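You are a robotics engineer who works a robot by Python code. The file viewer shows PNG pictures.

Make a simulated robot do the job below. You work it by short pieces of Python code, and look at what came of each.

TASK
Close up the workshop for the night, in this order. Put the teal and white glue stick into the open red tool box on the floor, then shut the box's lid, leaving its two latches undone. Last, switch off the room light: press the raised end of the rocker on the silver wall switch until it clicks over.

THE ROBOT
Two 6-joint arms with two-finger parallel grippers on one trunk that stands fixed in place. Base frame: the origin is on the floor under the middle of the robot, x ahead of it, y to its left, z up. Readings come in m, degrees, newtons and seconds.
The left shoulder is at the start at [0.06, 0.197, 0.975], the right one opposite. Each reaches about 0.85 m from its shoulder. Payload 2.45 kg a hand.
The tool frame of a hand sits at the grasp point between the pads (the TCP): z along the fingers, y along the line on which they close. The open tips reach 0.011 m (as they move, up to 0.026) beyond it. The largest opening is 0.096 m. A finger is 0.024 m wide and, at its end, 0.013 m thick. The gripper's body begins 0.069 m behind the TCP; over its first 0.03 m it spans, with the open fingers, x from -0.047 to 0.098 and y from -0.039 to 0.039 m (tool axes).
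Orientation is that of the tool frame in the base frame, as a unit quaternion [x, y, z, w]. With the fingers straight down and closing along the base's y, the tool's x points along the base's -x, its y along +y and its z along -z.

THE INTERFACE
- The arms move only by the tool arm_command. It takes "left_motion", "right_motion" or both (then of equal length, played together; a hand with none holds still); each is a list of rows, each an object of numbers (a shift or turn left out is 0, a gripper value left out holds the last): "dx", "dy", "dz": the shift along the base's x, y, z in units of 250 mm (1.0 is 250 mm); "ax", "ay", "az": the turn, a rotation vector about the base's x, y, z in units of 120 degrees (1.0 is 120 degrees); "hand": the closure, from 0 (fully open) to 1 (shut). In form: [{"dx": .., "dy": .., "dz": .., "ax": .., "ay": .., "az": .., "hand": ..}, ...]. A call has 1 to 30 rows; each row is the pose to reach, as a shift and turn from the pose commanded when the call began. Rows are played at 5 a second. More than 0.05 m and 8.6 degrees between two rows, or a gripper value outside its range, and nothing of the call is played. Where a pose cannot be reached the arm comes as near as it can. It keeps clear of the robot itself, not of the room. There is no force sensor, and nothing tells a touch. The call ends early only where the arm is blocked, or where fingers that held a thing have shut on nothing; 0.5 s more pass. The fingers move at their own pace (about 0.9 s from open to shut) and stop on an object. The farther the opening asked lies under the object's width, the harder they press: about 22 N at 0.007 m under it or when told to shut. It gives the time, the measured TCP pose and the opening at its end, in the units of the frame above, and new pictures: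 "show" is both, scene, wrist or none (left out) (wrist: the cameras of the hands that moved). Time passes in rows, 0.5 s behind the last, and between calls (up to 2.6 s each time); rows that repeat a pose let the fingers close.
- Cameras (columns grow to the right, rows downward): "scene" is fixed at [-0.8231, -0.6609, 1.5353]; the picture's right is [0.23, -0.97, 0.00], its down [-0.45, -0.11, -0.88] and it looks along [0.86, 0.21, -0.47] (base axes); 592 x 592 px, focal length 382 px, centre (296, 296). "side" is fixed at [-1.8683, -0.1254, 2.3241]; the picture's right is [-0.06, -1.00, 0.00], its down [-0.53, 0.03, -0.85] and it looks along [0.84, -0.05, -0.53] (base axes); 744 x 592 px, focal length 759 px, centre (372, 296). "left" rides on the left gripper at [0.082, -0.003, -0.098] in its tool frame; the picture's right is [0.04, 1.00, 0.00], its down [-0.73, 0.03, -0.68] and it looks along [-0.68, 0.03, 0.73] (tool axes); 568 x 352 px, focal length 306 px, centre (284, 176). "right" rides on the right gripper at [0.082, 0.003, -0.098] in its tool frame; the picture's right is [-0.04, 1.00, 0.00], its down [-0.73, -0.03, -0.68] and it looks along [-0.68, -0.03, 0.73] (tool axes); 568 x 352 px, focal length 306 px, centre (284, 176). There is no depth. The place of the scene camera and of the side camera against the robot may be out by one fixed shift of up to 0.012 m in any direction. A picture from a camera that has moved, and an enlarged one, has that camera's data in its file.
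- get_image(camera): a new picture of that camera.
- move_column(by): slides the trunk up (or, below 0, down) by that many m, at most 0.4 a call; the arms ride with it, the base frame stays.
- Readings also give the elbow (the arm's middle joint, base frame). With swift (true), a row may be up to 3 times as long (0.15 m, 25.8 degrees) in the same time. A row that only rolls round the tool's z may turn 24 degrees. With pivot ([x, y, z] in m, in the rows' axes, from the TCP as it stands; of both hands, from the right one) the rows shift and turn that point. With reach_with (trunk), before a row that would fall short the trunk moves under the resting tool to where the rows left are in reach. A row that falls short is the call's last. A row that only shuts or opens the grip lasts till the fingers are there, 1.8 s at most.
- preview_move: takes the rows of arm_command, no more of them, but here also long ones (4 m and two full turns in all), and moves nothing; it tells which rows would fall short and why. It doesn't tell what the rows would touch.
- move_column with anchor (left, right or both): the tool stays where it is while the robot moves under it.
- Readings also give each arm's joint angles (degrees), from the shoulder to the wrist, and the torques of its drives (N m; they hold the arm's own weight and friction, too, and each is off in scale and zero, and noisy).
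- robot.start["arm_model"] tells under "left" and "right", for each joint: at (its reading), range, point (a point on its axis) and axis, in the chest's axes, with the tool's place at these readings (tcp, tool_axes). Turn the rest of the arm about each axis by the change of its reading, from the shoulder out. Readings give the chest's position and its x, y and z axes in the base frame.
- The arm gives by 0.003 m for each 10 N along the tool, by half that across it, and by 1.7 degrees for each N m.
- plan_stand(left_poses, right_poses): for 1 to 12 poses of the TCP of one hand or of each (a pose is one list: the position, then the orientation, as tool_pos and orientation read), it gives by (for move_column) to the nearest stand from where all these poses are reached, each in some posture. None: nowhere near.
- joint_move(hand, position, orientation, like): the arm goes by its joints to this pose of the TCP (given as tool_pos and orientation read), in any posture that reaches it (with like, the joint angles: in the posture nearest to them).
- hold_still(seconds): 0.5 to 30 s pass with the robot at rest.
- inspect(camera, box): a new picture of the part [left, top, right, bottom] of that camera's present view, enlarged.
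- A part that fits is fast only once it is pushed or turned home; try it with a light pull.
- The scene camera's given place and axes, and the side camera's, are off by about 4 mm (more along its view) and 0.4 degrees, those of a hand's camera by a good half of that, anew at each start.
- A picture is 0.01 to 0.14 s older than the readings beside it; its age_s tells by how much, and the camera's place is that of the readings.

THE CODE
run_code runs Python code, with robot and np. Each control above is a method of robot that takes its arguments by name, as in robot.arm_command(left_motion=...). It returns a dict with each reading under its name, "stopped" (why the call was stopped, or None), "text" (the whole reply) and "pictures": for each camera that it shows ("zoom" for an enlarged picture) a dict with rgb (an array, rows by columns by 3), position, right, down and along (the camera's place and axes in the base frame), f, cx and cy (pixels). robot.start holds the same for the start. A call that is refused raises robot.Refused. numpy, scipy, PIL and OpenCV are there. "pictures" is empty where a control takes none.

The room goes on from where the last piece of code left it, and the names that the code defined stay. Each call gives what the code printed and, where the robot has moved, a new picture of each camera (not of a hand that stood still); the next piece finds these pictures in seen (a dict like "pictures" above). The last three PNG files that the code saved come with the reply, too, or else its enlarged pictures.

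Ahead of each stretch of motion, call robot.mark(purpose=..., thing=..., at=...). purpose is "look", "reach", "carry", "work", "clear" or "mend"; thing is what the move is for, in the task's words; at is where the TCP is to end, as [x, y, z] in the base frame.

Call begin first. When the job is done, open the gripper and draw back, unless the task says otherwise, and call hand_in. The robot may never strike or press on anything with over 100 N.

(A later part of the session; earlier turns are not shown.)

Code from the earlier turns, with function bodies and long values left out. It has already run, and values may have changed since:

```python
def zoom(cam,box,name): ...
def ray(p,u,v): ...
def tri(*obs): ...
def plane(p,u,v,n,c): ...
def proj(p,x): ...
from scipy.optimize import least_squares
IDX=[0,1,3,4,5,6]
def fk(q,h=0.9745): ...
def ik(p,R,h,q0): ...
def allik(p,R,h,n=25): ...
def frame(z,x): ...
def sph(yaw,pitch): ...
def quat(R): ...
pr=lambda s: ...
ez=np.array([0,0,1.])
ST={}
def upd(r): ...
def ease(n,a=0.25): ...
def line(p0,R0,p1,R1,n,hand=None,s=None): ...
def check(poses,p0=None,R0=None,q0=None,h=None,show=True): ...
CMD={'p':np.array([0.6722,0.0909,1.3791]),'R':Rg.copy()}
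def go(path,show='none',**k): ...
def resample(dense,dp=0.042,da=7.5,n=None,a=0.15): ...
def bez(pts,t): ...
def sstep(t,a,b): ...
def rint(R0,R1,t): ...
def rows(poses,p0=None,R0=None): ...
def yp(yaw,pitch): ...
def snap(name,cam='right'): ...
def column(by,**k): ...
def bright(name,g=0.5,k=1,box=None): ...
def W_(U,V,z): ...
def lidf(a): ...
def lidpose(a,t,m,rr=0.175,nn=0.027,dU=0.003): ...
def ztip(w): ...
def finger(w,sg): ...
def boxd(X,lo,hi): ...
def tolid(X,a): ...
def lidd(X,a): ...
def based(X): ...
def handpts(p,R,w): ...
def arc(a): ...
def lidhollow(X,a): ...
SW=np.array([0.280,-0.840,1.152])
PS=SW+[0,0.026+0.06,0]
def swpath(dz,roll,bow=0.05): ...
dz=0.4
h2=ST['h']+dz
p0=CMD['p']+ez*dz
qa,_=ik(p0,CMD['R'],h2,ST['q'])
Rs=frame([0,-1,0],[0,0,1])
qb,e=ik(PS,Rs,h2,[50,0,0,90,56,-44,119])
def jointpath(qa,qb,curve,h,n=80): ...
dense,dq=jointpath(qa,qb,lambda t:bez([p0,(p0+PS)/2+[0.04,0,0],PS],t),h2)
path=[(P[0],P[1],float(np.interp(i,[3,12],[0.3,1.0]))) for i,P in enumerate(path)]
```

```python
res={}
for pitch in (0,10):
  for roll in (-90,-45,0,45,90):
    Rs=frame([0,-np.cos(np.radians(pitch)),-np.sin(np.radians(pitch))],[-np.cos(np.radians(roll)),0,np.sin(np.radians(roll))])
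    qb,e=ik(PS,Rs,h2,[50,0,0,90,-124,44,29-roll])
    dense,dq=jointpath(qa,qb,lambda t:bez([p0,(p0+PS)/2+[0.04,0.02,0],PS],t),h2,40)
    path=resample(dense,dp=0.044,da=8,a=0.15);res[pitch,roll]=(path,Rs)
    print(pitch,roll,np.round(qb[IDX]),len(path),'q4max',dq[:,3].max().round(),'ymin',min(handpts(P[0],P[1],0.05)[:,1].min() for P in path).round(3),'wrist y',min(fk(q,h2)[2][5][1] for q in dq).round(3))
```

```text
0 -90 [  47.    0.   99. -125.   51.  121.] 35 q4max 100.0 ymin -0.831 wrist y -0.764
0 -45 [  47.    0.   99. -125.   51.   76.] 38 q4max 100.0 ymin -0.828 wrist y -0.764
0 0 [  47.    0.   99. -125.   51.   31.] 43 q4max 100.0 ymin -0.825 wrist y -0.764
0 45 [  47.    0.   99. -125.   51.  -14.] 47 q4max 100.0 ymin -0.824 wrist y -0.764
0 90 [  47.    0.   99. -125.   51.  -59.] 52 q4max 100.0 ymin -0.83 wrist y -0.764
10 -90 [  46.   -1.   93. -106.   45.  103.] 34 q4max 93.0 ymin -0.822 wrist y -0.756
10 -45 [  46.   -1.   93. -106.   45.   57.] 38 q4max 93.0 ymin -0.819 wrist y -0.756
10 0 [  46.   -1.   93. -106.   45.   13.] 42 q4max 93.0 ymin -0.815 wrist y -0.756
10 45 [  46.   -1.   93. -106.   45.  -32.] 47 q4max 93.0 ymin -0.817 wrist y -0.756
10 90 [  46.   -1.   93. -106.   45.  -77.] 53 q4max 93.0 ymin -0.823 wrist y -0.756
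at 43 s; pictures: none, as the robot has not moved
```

```python
Rs=frame([0,-1,0],[0,0,1])
qb,e=ik(PS,Rs,h2,[50,0,0,90,56,-44,119])
dense,dq=jointpath(qa,qb,lambda t:bez([p0,(p0+PS)/2+[0.04,0,0],PS],t),h2)
for n in (19,21,22,24,27,30):
    path=resample(dense,dp=0.044,da=8,a=0.15,n=n)
    qs=np.array(check(path,p0,CMD['R'],h=h2,show=False))
    print(n,np.round(qs[np.abs(qs[:,5])<12,5]),robot.preview_move(right_motion=rows(path))['text'][:150])
for yaw in (0,15,25,35):
  for pitch in (0,15,25,35):
    R=frame(sph(-90+yaw,pitch),[-1,0,0])
    q,e=ik(PS,R,h2,[50,0,0,90,-60,44,0]);q2,e=ik(PS+[0,-0.07,0],R,h2,q);print(yaw,pitch,np.round(q[IDX]),np.round(q2[IDX]))
```

```text
19 [ 7. -3.] every row is in reach
21 [ 9.  0. -9.] right hand would fall short: row 15, 16, 17, 18, 19 (row 15: joint 6 at its end (1 is at the shoulder); short by 0.037 m and 7.0 degrees; another post
22 [  6.  -3. -11.] right hand would fall short: row 15, 16, 17, 18, 19, 20, 21, 22 (row 15: the arm can't take that pose from this posture; short by 0.017 m and 3.0 degr
24 [ 8.  0. -8.] right hand would fall short: row 17 (row 17: joint 6 at its end (1 is at the shoulder); short by 0.029 m and 5.0 degrees; another posture of the arm r
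27 [ 7.  0. -7.] right hand would fall short: row 19 (row 19: joint 6 at its end (1 is at the shoulder); short by 0.025 m and 5.0 degrees; another posture of the arm r
30 [ 7.  0. -6.] right hand would fall short: row 21 (row 21: joint 6 at its end (1 is at the shoulder); short by 0.025 m and 4.0 degrees; another posture of the arm r
0 0 [  47.    0.   99. -125.   51.   31.] [  54.    9.   83. -124.   42.   28.]
0 15 [ 46.  -1.  89. -95.  44.   2.] [ 53.   9.  71. -86.  37.  -8.]
0 25 [ 46.   1.  79. -73.  47. -19.] [ 53.  12.  59. -61.  43. -34.]
0 35 [ 47.   5.  66. -55.  55. -37.] [ 54.  19.  40. -43.  58. -53.]
15 0 [  56.   -5.  104. -148.   33.   51.] [  62.    5.   88. -153.   25.   56.]
15 15 [ 55.  -6.  94. -96.  21.   4.] [ 61.   5.  77. -75.  15. -17.]
15 25 [ 54.  -4.  84. -56.  27. -34.] [ 61.   8.  65. -36.  28. -55.]
15 35 [ 54.   0.  71. -35.  41. -52.] [ 60.  14.  47. -23.  47. -66.]
25 0 [  60.   -6.  103. -164.   25.   66.] [  64.    4.   86. -164.   18.   66.]
25 15 [ 62.  -7.  94. -92.   4.   0.] [  67.    4.   77. -164.   -6.   73.]
25 25 [ 61.  -5.  84. -20.  19. -67.] [ 66.   7.  65.  -2.  25. -85.]
25 35 [ 60.  -1.  72. -14.  37. -70.] [ 65.  14.  47.  -5.  46. -80.]
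35 0 [ 71.  -5. 102. -37. -29. -63.] [ 75.   6.  85. -50. -27. -48.]
35 15 [  70.   -6.   92. -102.  -13.   11.] [  73.    6.   73. -117.  -19.   28.]
35 25 [  68.   -4.   82.   25.   23. -110.] [  72.    9.   61.   27.   31. -111.]
35 35 [ 66.  -0.  70.   9.  39. -89.] [ 71.  16.  43.  12.  51. -91.]
at 43 s; pictures: scene, side
```

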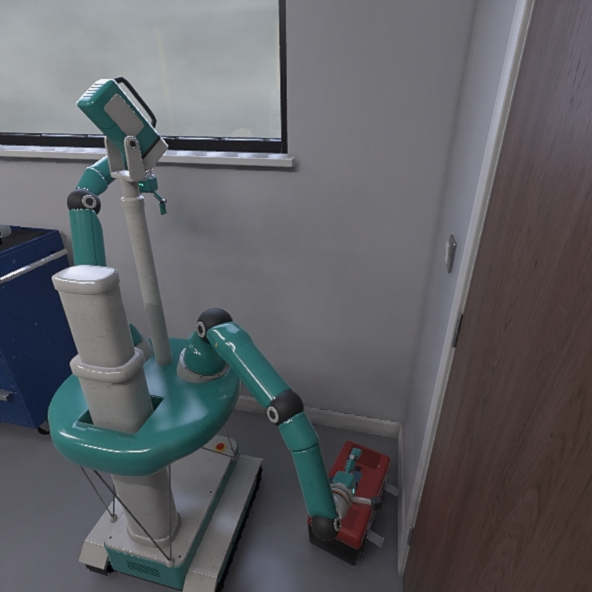

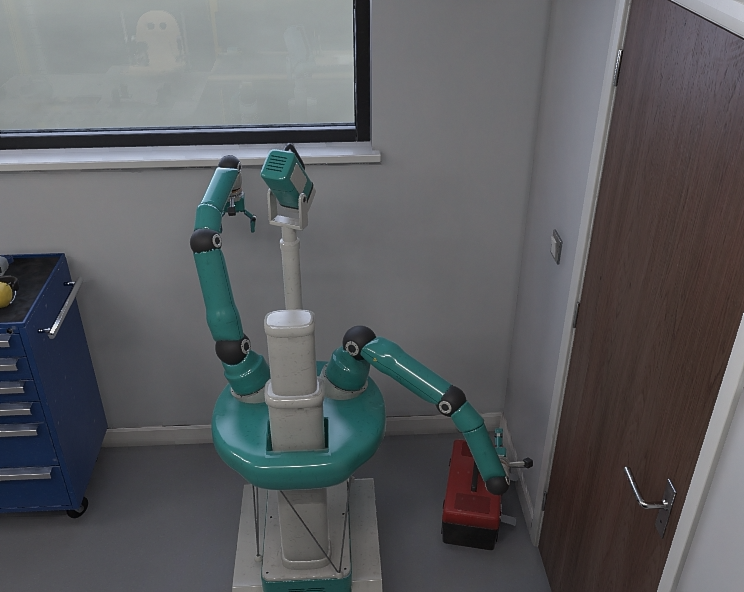

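```python
PS=SW+[0,0.026+0.075,0]
qb,e=ik(PS,Rs,h2,[50,0,0,90,56,-44,119]);print(qb)
for via,k in [([0.08,-0.62,0.76],0.35),([0.10,-0.63,0.80],0.42),([0.12,-0.65,0.84],0.48),([0.13,-0.66,0.86],0.5)]:
    q=qa+(qb-qa)*k
    def f(y):
        q[[0,1,3]]=y;return fk(q,h2)[0]-via
    q[[0,1,3]]=least_squares(f,q[[0,1,3]].copy(),x_scale=50).x
    L=[fk(q+(qb-q)*t,h2) for t in np.linspace(0,1,9)]
    print(via,np.round(q[IDX]),[float(handpts(l[0],l[1],0.0)[:,1].min().round(3)) for l in L])
qv=q.copy();Pv,Rv,_=fk(qv,h2)
dense,dq=jointpath(qa,qv,lambda t:bez([p0,(p0+Pv)/2+[0.0,0.015,0],Pv],t),h2,40)
path=resample(dense,dp=0.044,da=8,a=0.15)
path=[(P[0],P[1],float(np.interp(i,[0,8],[0.35,1.0]))) for i,P in enumerate(path)]
check(path,p0,CMD['R']);print(robot.preview_move(right_motion=rows(path))['text'])
```

```text
[ 45.4861  -1.3314   0.     101.7215  55.1748 -53.3432 120.6984]
[0.08, -0.62, 0.76] [106.  17. 117.  68.  46. 113.] [-0.701, -0.726, -0.749, -0.765, -0.776, -0.795, -0.8, -0.79, -0.765]
[0.1, -0.63, 0.8] [100.   8. 121.  67.  35. 114.] [-0.702, -0.724, -0.742, -0.752, -0.774, -0.789, -0.793, -0.785, -0.765]
[0.12, -0.65, 0.84] [ 94.   2. 121.  66.  26. 115.] [-0.71, -0.726, -0.738, -0.758, -0.776, -0.787, -0.788, -0.781, -0.765]
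[0.13, -0.66, 0.86] [ 91.  -1. 120.  65.  23. 115.] [-0.714, -0.728, -0.739, -0.761, -0.777, -0.786, -0.787, -0.78, -0.765]
0 [-0.0418 -0.6476  0.5853] step 0.011 3.6 [123.  80.  54.  75.  97. 109.] err 0.0000
1 [-0.0261 -0.6464  0.6105] step 0.030 7.4 [123.  69.  69.  74.  90. 110.] err 0.0000
2 [-0.0059 -0.6456  0.6426] step 0.038 7.8 [121.  58.  83.  73.  82. 110.] err 0.0000
3 [ 0.0139 -0.6455  0.6744] step 0.037 7.9 [118.  47.  93.  72.  73. 111.] err 0.0000
4 [ 0.0326 -0.6461  0.7042] step 0.035 7.9 [115.  37. 101.  71.  65. 112.] err 0.0000
5 [ 0.0504 -0.6473  0.7328] step 0.034 7.9 [112.  29. 106.  70.  57. 112.] err 0.0000
6 [ 0.068  -0.6491  0.7608] step 0.033 7.9 [108.  21. 111.  69.  50. 113.] err 0.0000
7 [ 0.0856 -0.6514  0.7889] step 0.033 7.9 [104.  14. 114.  68.  42. 113.] err 0.0000
8 [ 0.1035 -0.6544  0.8177] step 0.034 7.9 [ 99.   7. 117.  67.  35. 114.] err 0.0000
9 [ 0.1213 -0.658   0.846 ] step 0.034 7.5 [ 94.   2. 119.  66.  27. 115.] err 0.0000
10 [ 0.13 -0.66  0.86] step 0.017 3.6 [ 91.  -1. 120.  65.  23. 115.] err 0.0000
every row is in reach
at 43 s; pictures: scene, side
```

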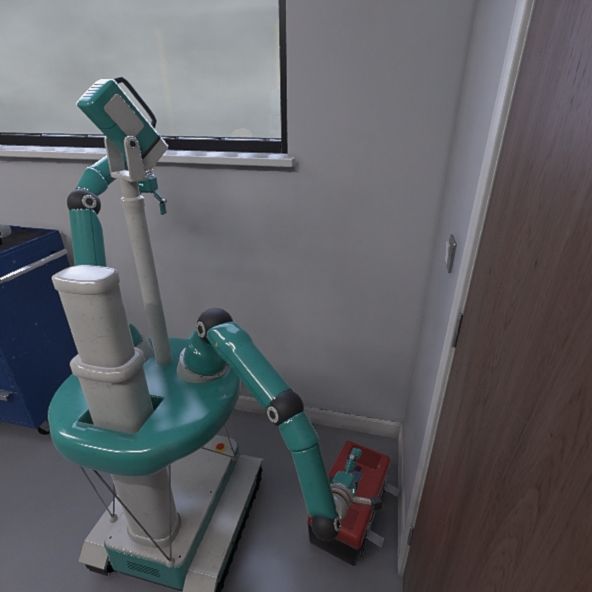

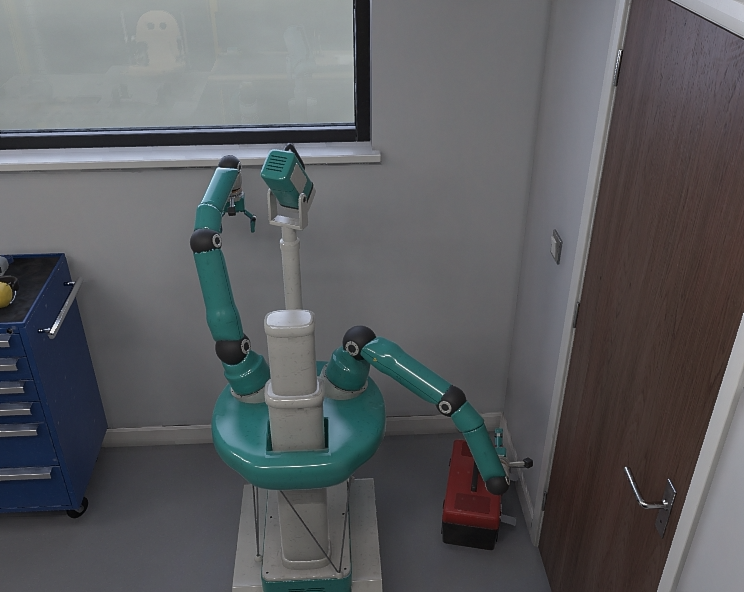

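```python
r=go(path)
if r['stopped'] is None:
    try:
        r=upd(robot.joint_move(hand='right',position=PS.tolist(),orientation=quat(Rs),like=[float(x) for x in qb]))
        CMD['p'],CMD['R']=PS.copy(),Rs.copy()
    except robot.Refused as e: print('refused',e)
snap('sw');zoom('scene',[395,215,475,295],'sw_scene');zoom('side',[500,205,580,285],'sw_side');
```

```text
t 45.3 stopped None p [ 0.1318 -0.661   0.8627] quat [0.71, -0.634, 0.299, 0.067] w 0.0 
  q [ 90.8  -1.  119.2  61.7  23.4 118.7] tau [-0.29, -11.02, 0.72, -5.67, 0.4, -0.05, -0.12] h 0.9276 elbow [0.0601, -0.3412, 1.236]
  cmd [ 0.13 -0.66  0.86] ang err [0.2618 0.3126 0.0059]
t 47.6 stopped None p [ 0.28   -0.7388  1.1529] quat [0.5, -0.5, 0.501, 0.499] w 0.0 
  q [ 45.5  -1.6 101.4  55.5 -52.9 120.3] tau [-1.62, -11.19, 0.72, -6.19, -1.19, -0.8, 0.0] h 0.9276 elbow [0.0784, -0.3303, 1.2355]
sw [ 0.2774 -0.6406  1.236 ] ['stopped', 'taken']
sw_scene (592, 592, 3) {'position': array([-0.8231, -0.6609,  1.5353]), 'right': array([ 0.232 , -0.9727,  0.    ]), 'down': array([-0.4537, -0.1082, -0.8845]), 'along': array([ 0.8604,  0.2052, -0.4665]), 'f': 2829.8, 'cx': -732.6, 'cy': 599.4, 'age_s': 0.07}
sw_side (592, 744, 3) {'position': array([-1.8683, -0.1254,  2.3241]), 'right': array([-0.057 , -0.9984,  0.    ]), 'down': array([-0.5333,  0.0304, -0.8454]), 'along': array([ 0.844 , -0.0482, -0.5341]), 'f': 5616.2, 'cx': -871.2, 'cy': 673.4, 'age_s': 0.092}
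at 48 s; pictures: scene, right, side, sw.png, sw_scene.png, sw_side.png
```

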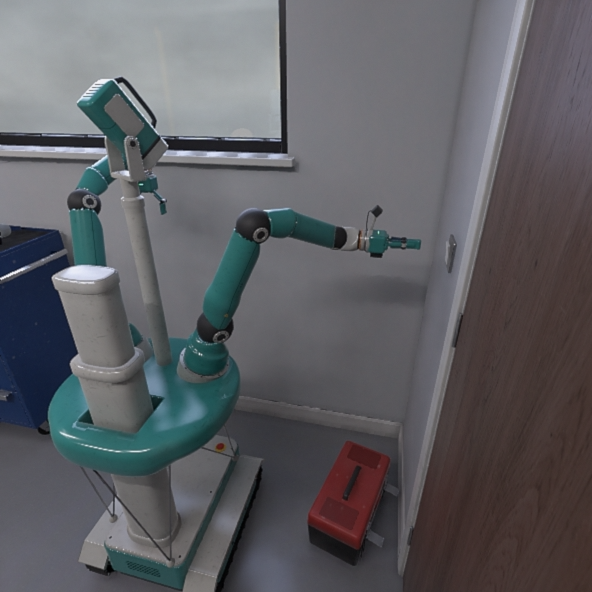

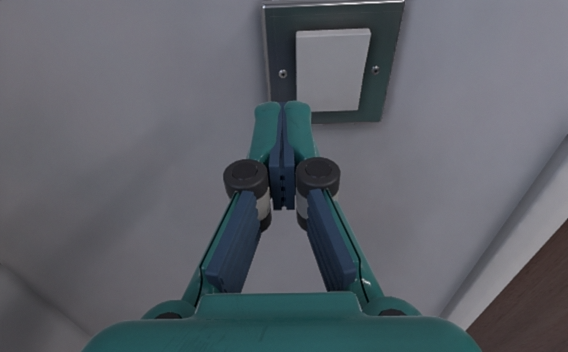

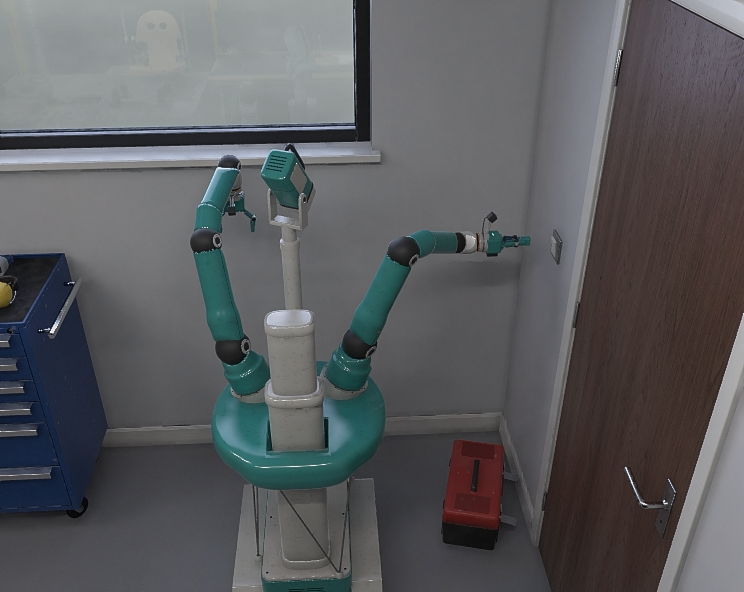

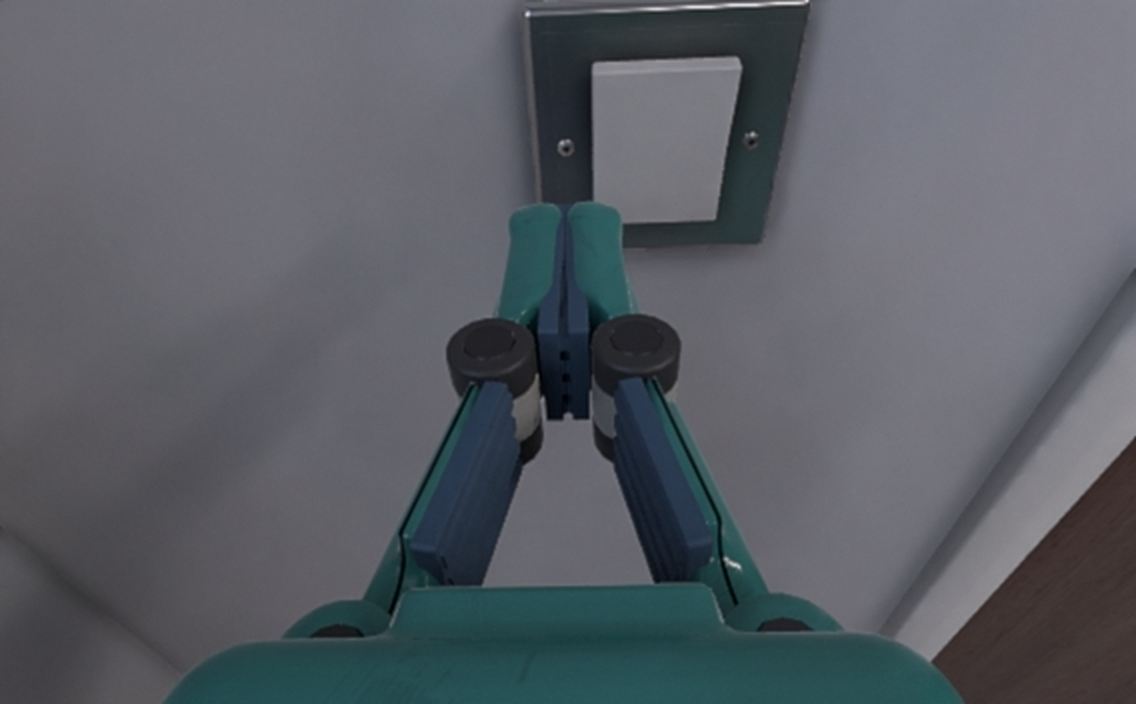

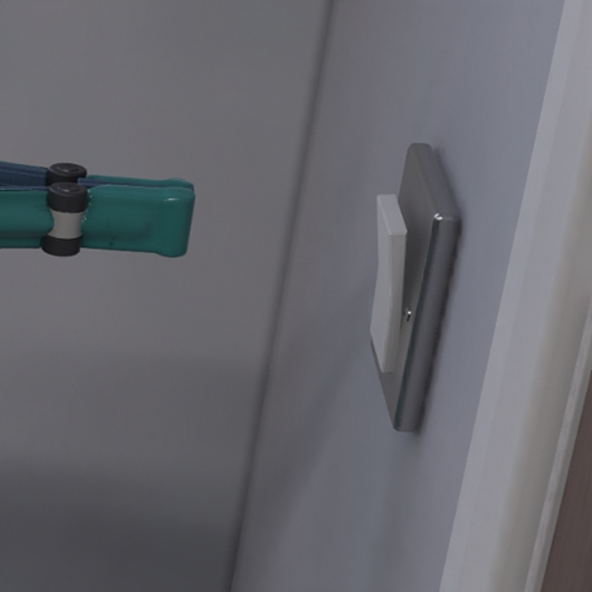

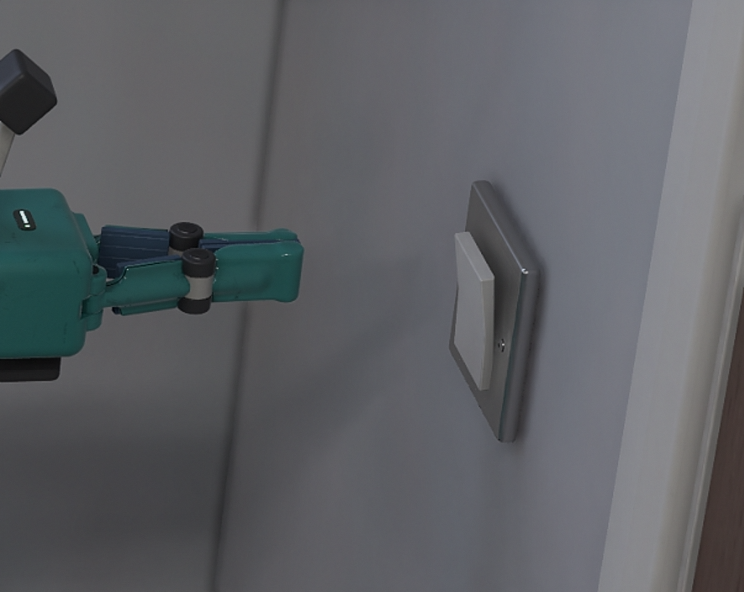

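```python
tip=ST['p']+ST['R']@[0.012,0,0.026];print('tip top',tip,proj('sw',tip),proj('sw_scene',tip),proj('sw_side',tip))
dS=proj('sw_scene',tip)-[195,187];dD=proj('sw_side',tip)-[302,240];dW=proj('sw',tip)-[282.5,102]
print(dS,dD,dW)
for n,a,b,c_ in [('top far',(296.5,37.5),(377,196),(455,234)),('top near',(371,34),(391,235),(481,281)),('bot near',(358,110),(382,372),(480,390)),('screw',(375.5,70),(408,315),(502,345))]:
    print(n,tri(('sw',*(a+dW)),('sw_scene',*(b+dS)),('sw_side',*(c_+dD))),tri(('sw',*a),('sw_scene',*b),('sw_side',*c_))[0])
```

```text
tip top [ 0.28   -0.7648  1.1649] [285.2638 105.4245] [185.2681 183.8312] [305.1548 251.2315]
[-9.7319 -3.1688] [ 3.1548 11.2315] [2.7638 3.4245]
top far (array([ 0.2714, -0.8302,  1.1702]), [0.0003, 0.0006, 0.0004]) [ 0.2738 -0.8319  1.1713]
top near (array([ 0.2273, -0.8304,  1.1705]), [0.0002, 0.0008, 0.0008]) [ 0.2295 -0.8319  1.1717]
bot near (array([ 0.2271, -0.8365,  1.1161]), [0.0009, 0.0006, 0.0009]) [ 0.2295 -0.8382  1.1173]
screw (array([ 0.218 , -0.8403,  1.1436]), [0.0002, 0.0007, 0.0008]) [ 0.2203 -0.8419  1.1448]
at 48 s; pictures: none, as the robot has not moved
```

```python
pts=[(0.273,-0.747,1.1545),(0.261,-0.762,1.1585),(0.252,-0.779,1.1615),(0.2495,-0.792,1.162),(0.2495,-0.800,1.162),(0.2495,-0.805,1.162),(0.2495,-0.809,1.162),(0.2495,-0.812,1.162)]
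path=[(np.array(p),Rs,None) for p in pts]
robot.mark(purpose='work',thing='rocker on the silver wall switch',at=list(pts[-1]))
r=go(path)
snap('sw2');zoom('scene',[395,215,475,295],'sw2_scene');zoom('side',[500,205,580,285],'sw2_side');
```

```text
t 49.5 stopped None p [ 0.2507 -0.809   1.161 ] quat [0.503, -0.501, 0.5, 0.497] w 0.0 
  q [ 56.6   3.7  88.8  54.4 -39.3 120.4] tau [-0.87, -13.65, 0.63, -8.53, -1.14, -1.19, -0.07] h 0.9266 elbow [0.0897, -0.3567, 1.2236]
  cmd [ 0.2495 -0.812   1.162 ] ang err [ 0.4009 -0.0573  0.2863]
sw2 [ 0.2479 -0.7119  1.2436] ['stopped', 'taken']
sw2_scene (592, 592, 3) {'position': array([-0.8231, -0.6609,  1.5353]), 'right': array([ 0.232 , -0.9727,  0.    ]), 'down': array([-0.4537, -0.1082, -0.8845]), 'along': array([ 0.8604,  0.2052, -0.4665]), 'f': 2829.8, 'cx': -732.6, 'cy': 599.4, 'age_s': 0.091}
sw2_side (592, 744, 3) {'position': array([-1.8683, -0.1254,  2.3241]), 'right': array([-0.057 , -0.9984,  0.    ]), 'down': array([-0.5333,  0.0304, -0.8454]), 'along': array([ 0.844 , -0.0482, -0.5341]), 'f': 5616.2, 'cx': -871.2, 'cy': 673.4, 'age_s': 0.114}
at 50 s; pictures: scene, right, side, sw2.png, sw2_scene.png, sw2_side.png
```

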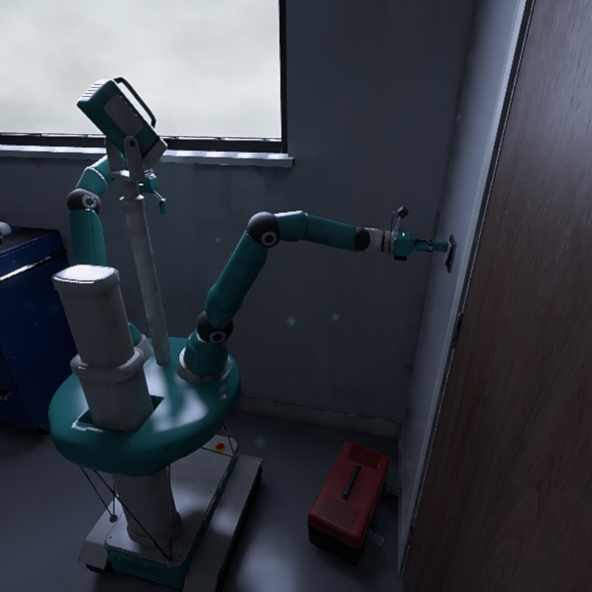

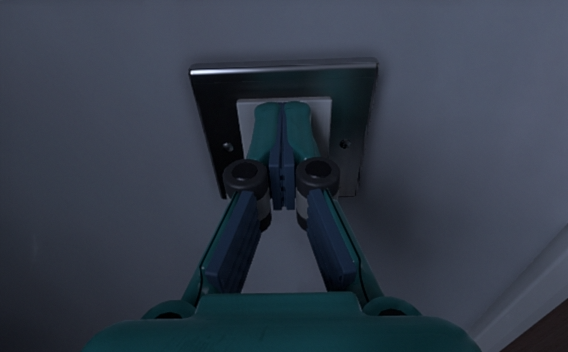

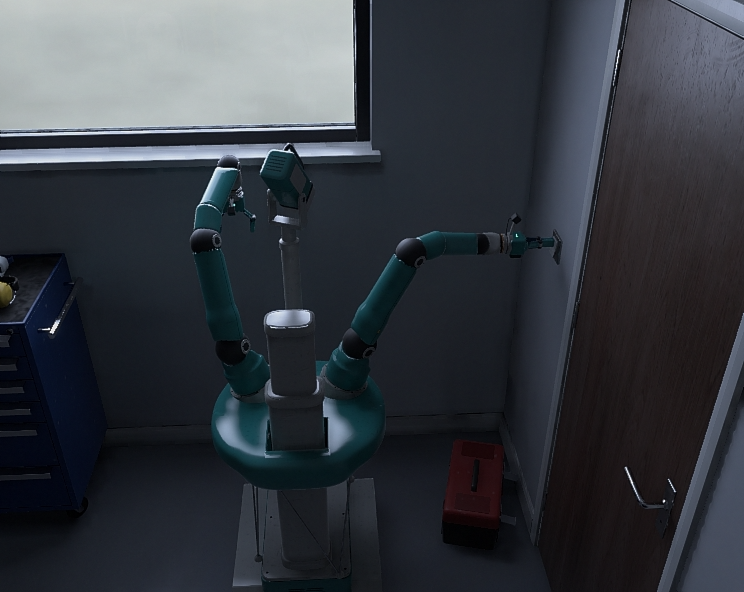

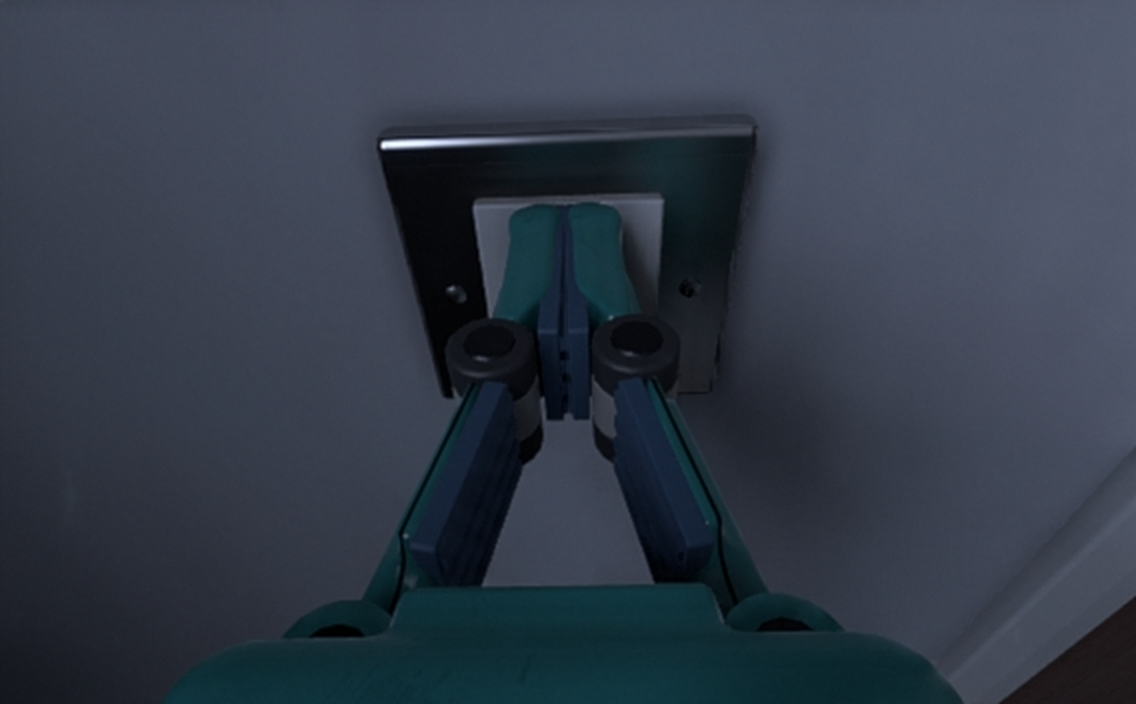

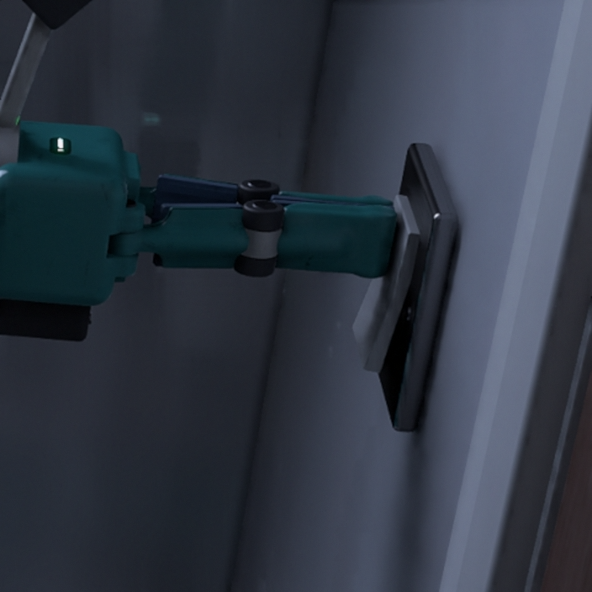

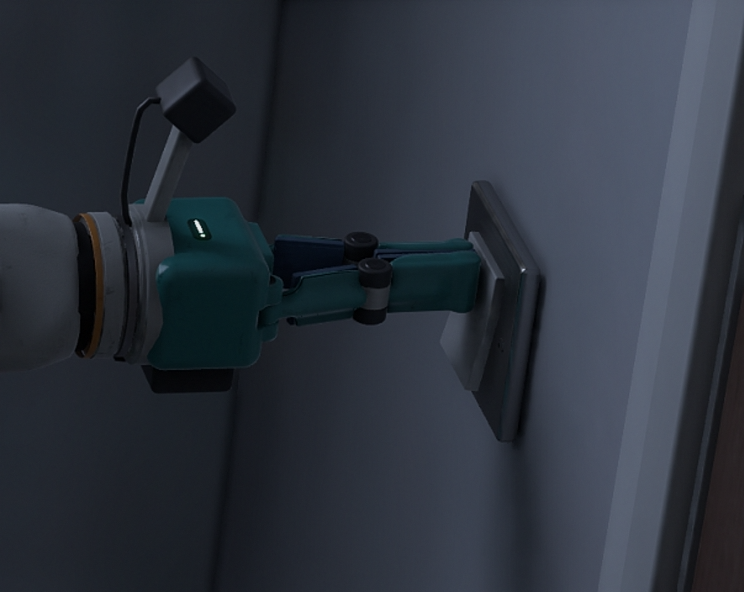

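```python
PE=np.array([0.26,-0.69,1.162])
path=line(CMD['p'],Rs,PE,Rs,7)
path=[(P[0],P[1],hd) for P,hd in zip(path,[1,0.9,0.7,0.5,0.3,0.1,0])]
robot.mark(purpose='clear',thing='rocker on the silver wall switch',at=PE.tolist())
r=go(path)
zoom('side',[525,215,589,279],'f_sw');zoom('scene',[290,430,420,570],'f_scene');zoom('side',[420,430,540,560],'f_side')
bright('f_sw',0.6);bright('f_scene',0.55);bright('f_side',0.55)
```

```text
t 51.4 stopped None p [ 0.2606 -0.6888  1.1616] quat [0.499, -0.499, 0.501, 0.5] w 0.0957 
  q [ 41.   -9.6 111.3  56.9 -57.9 119.1] tau [-1.92, -8.55, 0.82, -6.36, -1.08, -0.99, -0.11] h 0.9264 elbow [0.0405, -0.2957, 1.2505]
  cmd [ 0.26  -0.69   1.162] ang err [-0.172  -0.0573  0.0573]
f_sw (592, 744, 3) {'position': array([-1.8683, -0.1254,  2.3241]), 'right': array([-0.057 , -0.9984,  0.    ]), 'down': array([-0.5333,  0.0304, -0.8454]), 'along': array([ 0.844 , -0.0482, -0.5341]), 'f': 7020.2, 'cx': -1339.2, 'cy': 749.2, 'age_s': 0.105}
f_scene (592, 592, 3) {'position': array([-0.8231, -0.6609,  1.5353]), 'right': array([ 0.232 , -0.9727,  0.    ]), 'down': array([-0.4537, -0.1082, -0.8845]), 'along': array([ 0.8604,  0.2052, -0.4665]), 'f': 1617.0, 'cx': 46.5, 'cy': -566.6, 'age_s': 0.082}
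f_side (592, 744, 3) {'position': array([-1.8683, -0.1254,  2.3241]), 'right': array([-0.057 , -0.9984,  0.    ]), 'down': array([-0.5333,  0.0304, -0.8454]), 'along': array([ 0.844 , -0.0482, -0.5341]), 'f': 3456.1, 'cx': -119.8, 'cy': -610.2, 'age_s': 0.105}
at 51 s; pictures: scene, right, side, f_sw_b.png, f_scene_b.png, f_side_b.png
```

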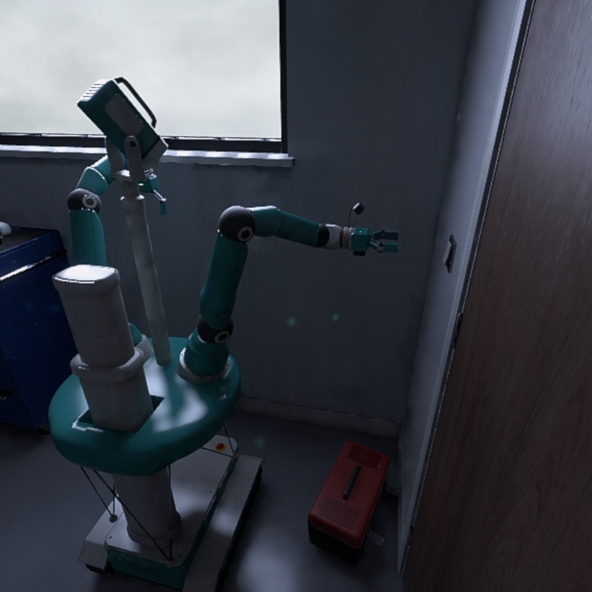

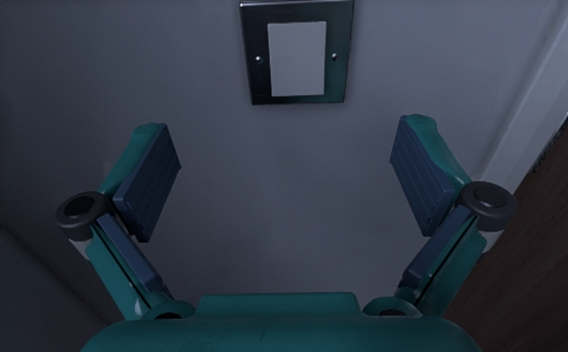

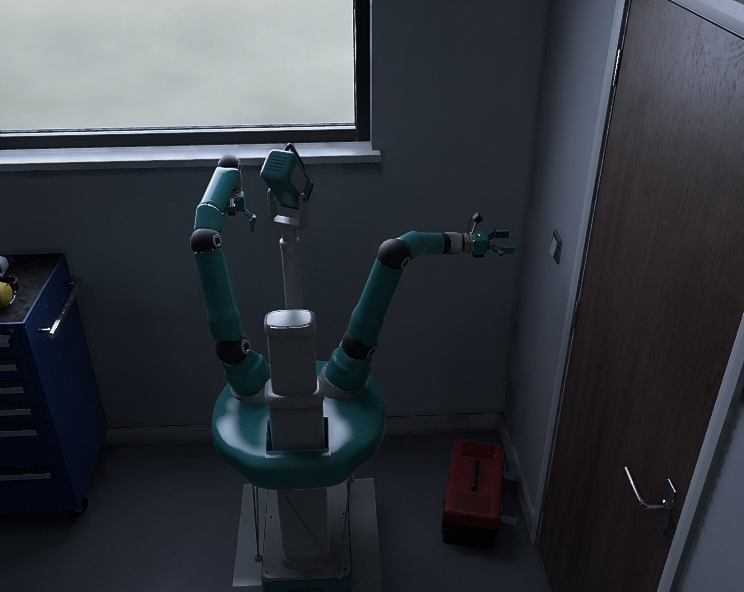

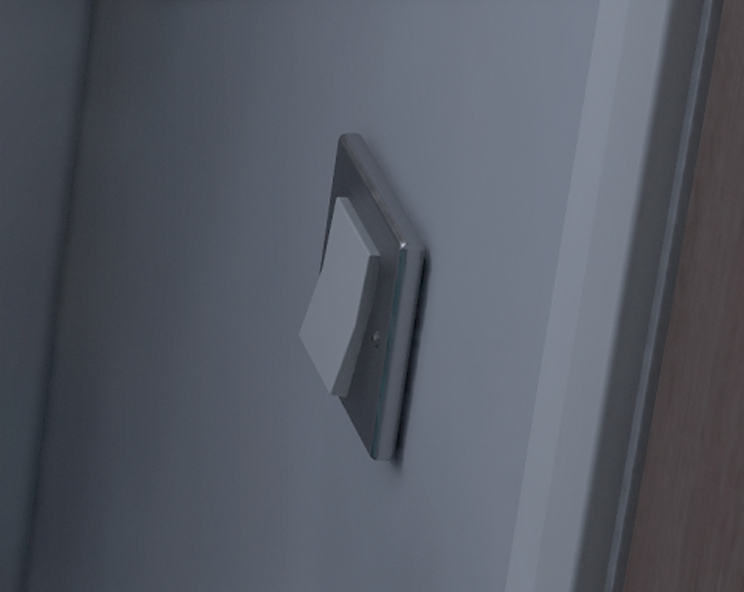

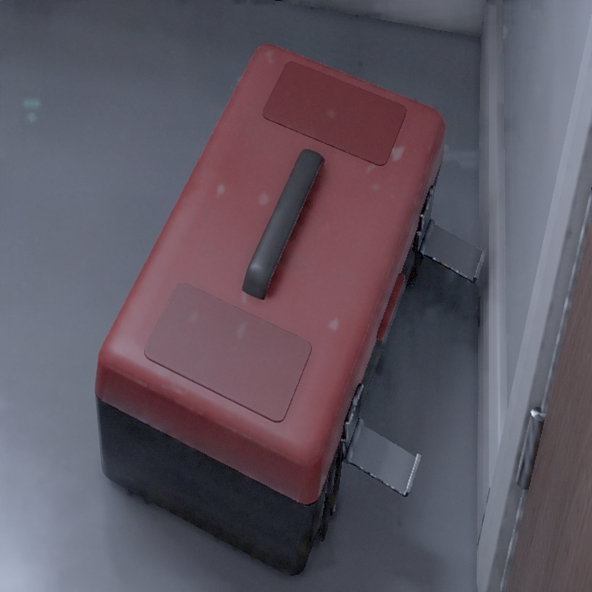

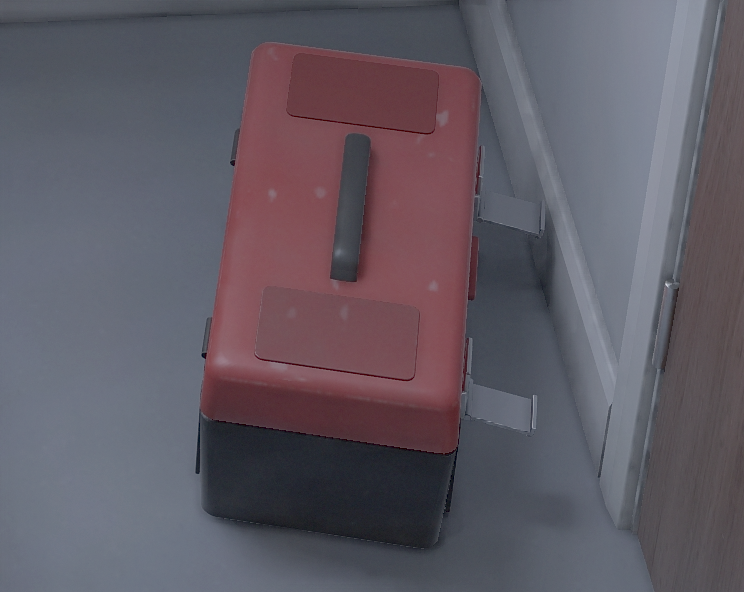

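Request:
hand_in()

```text
Handed in.
```

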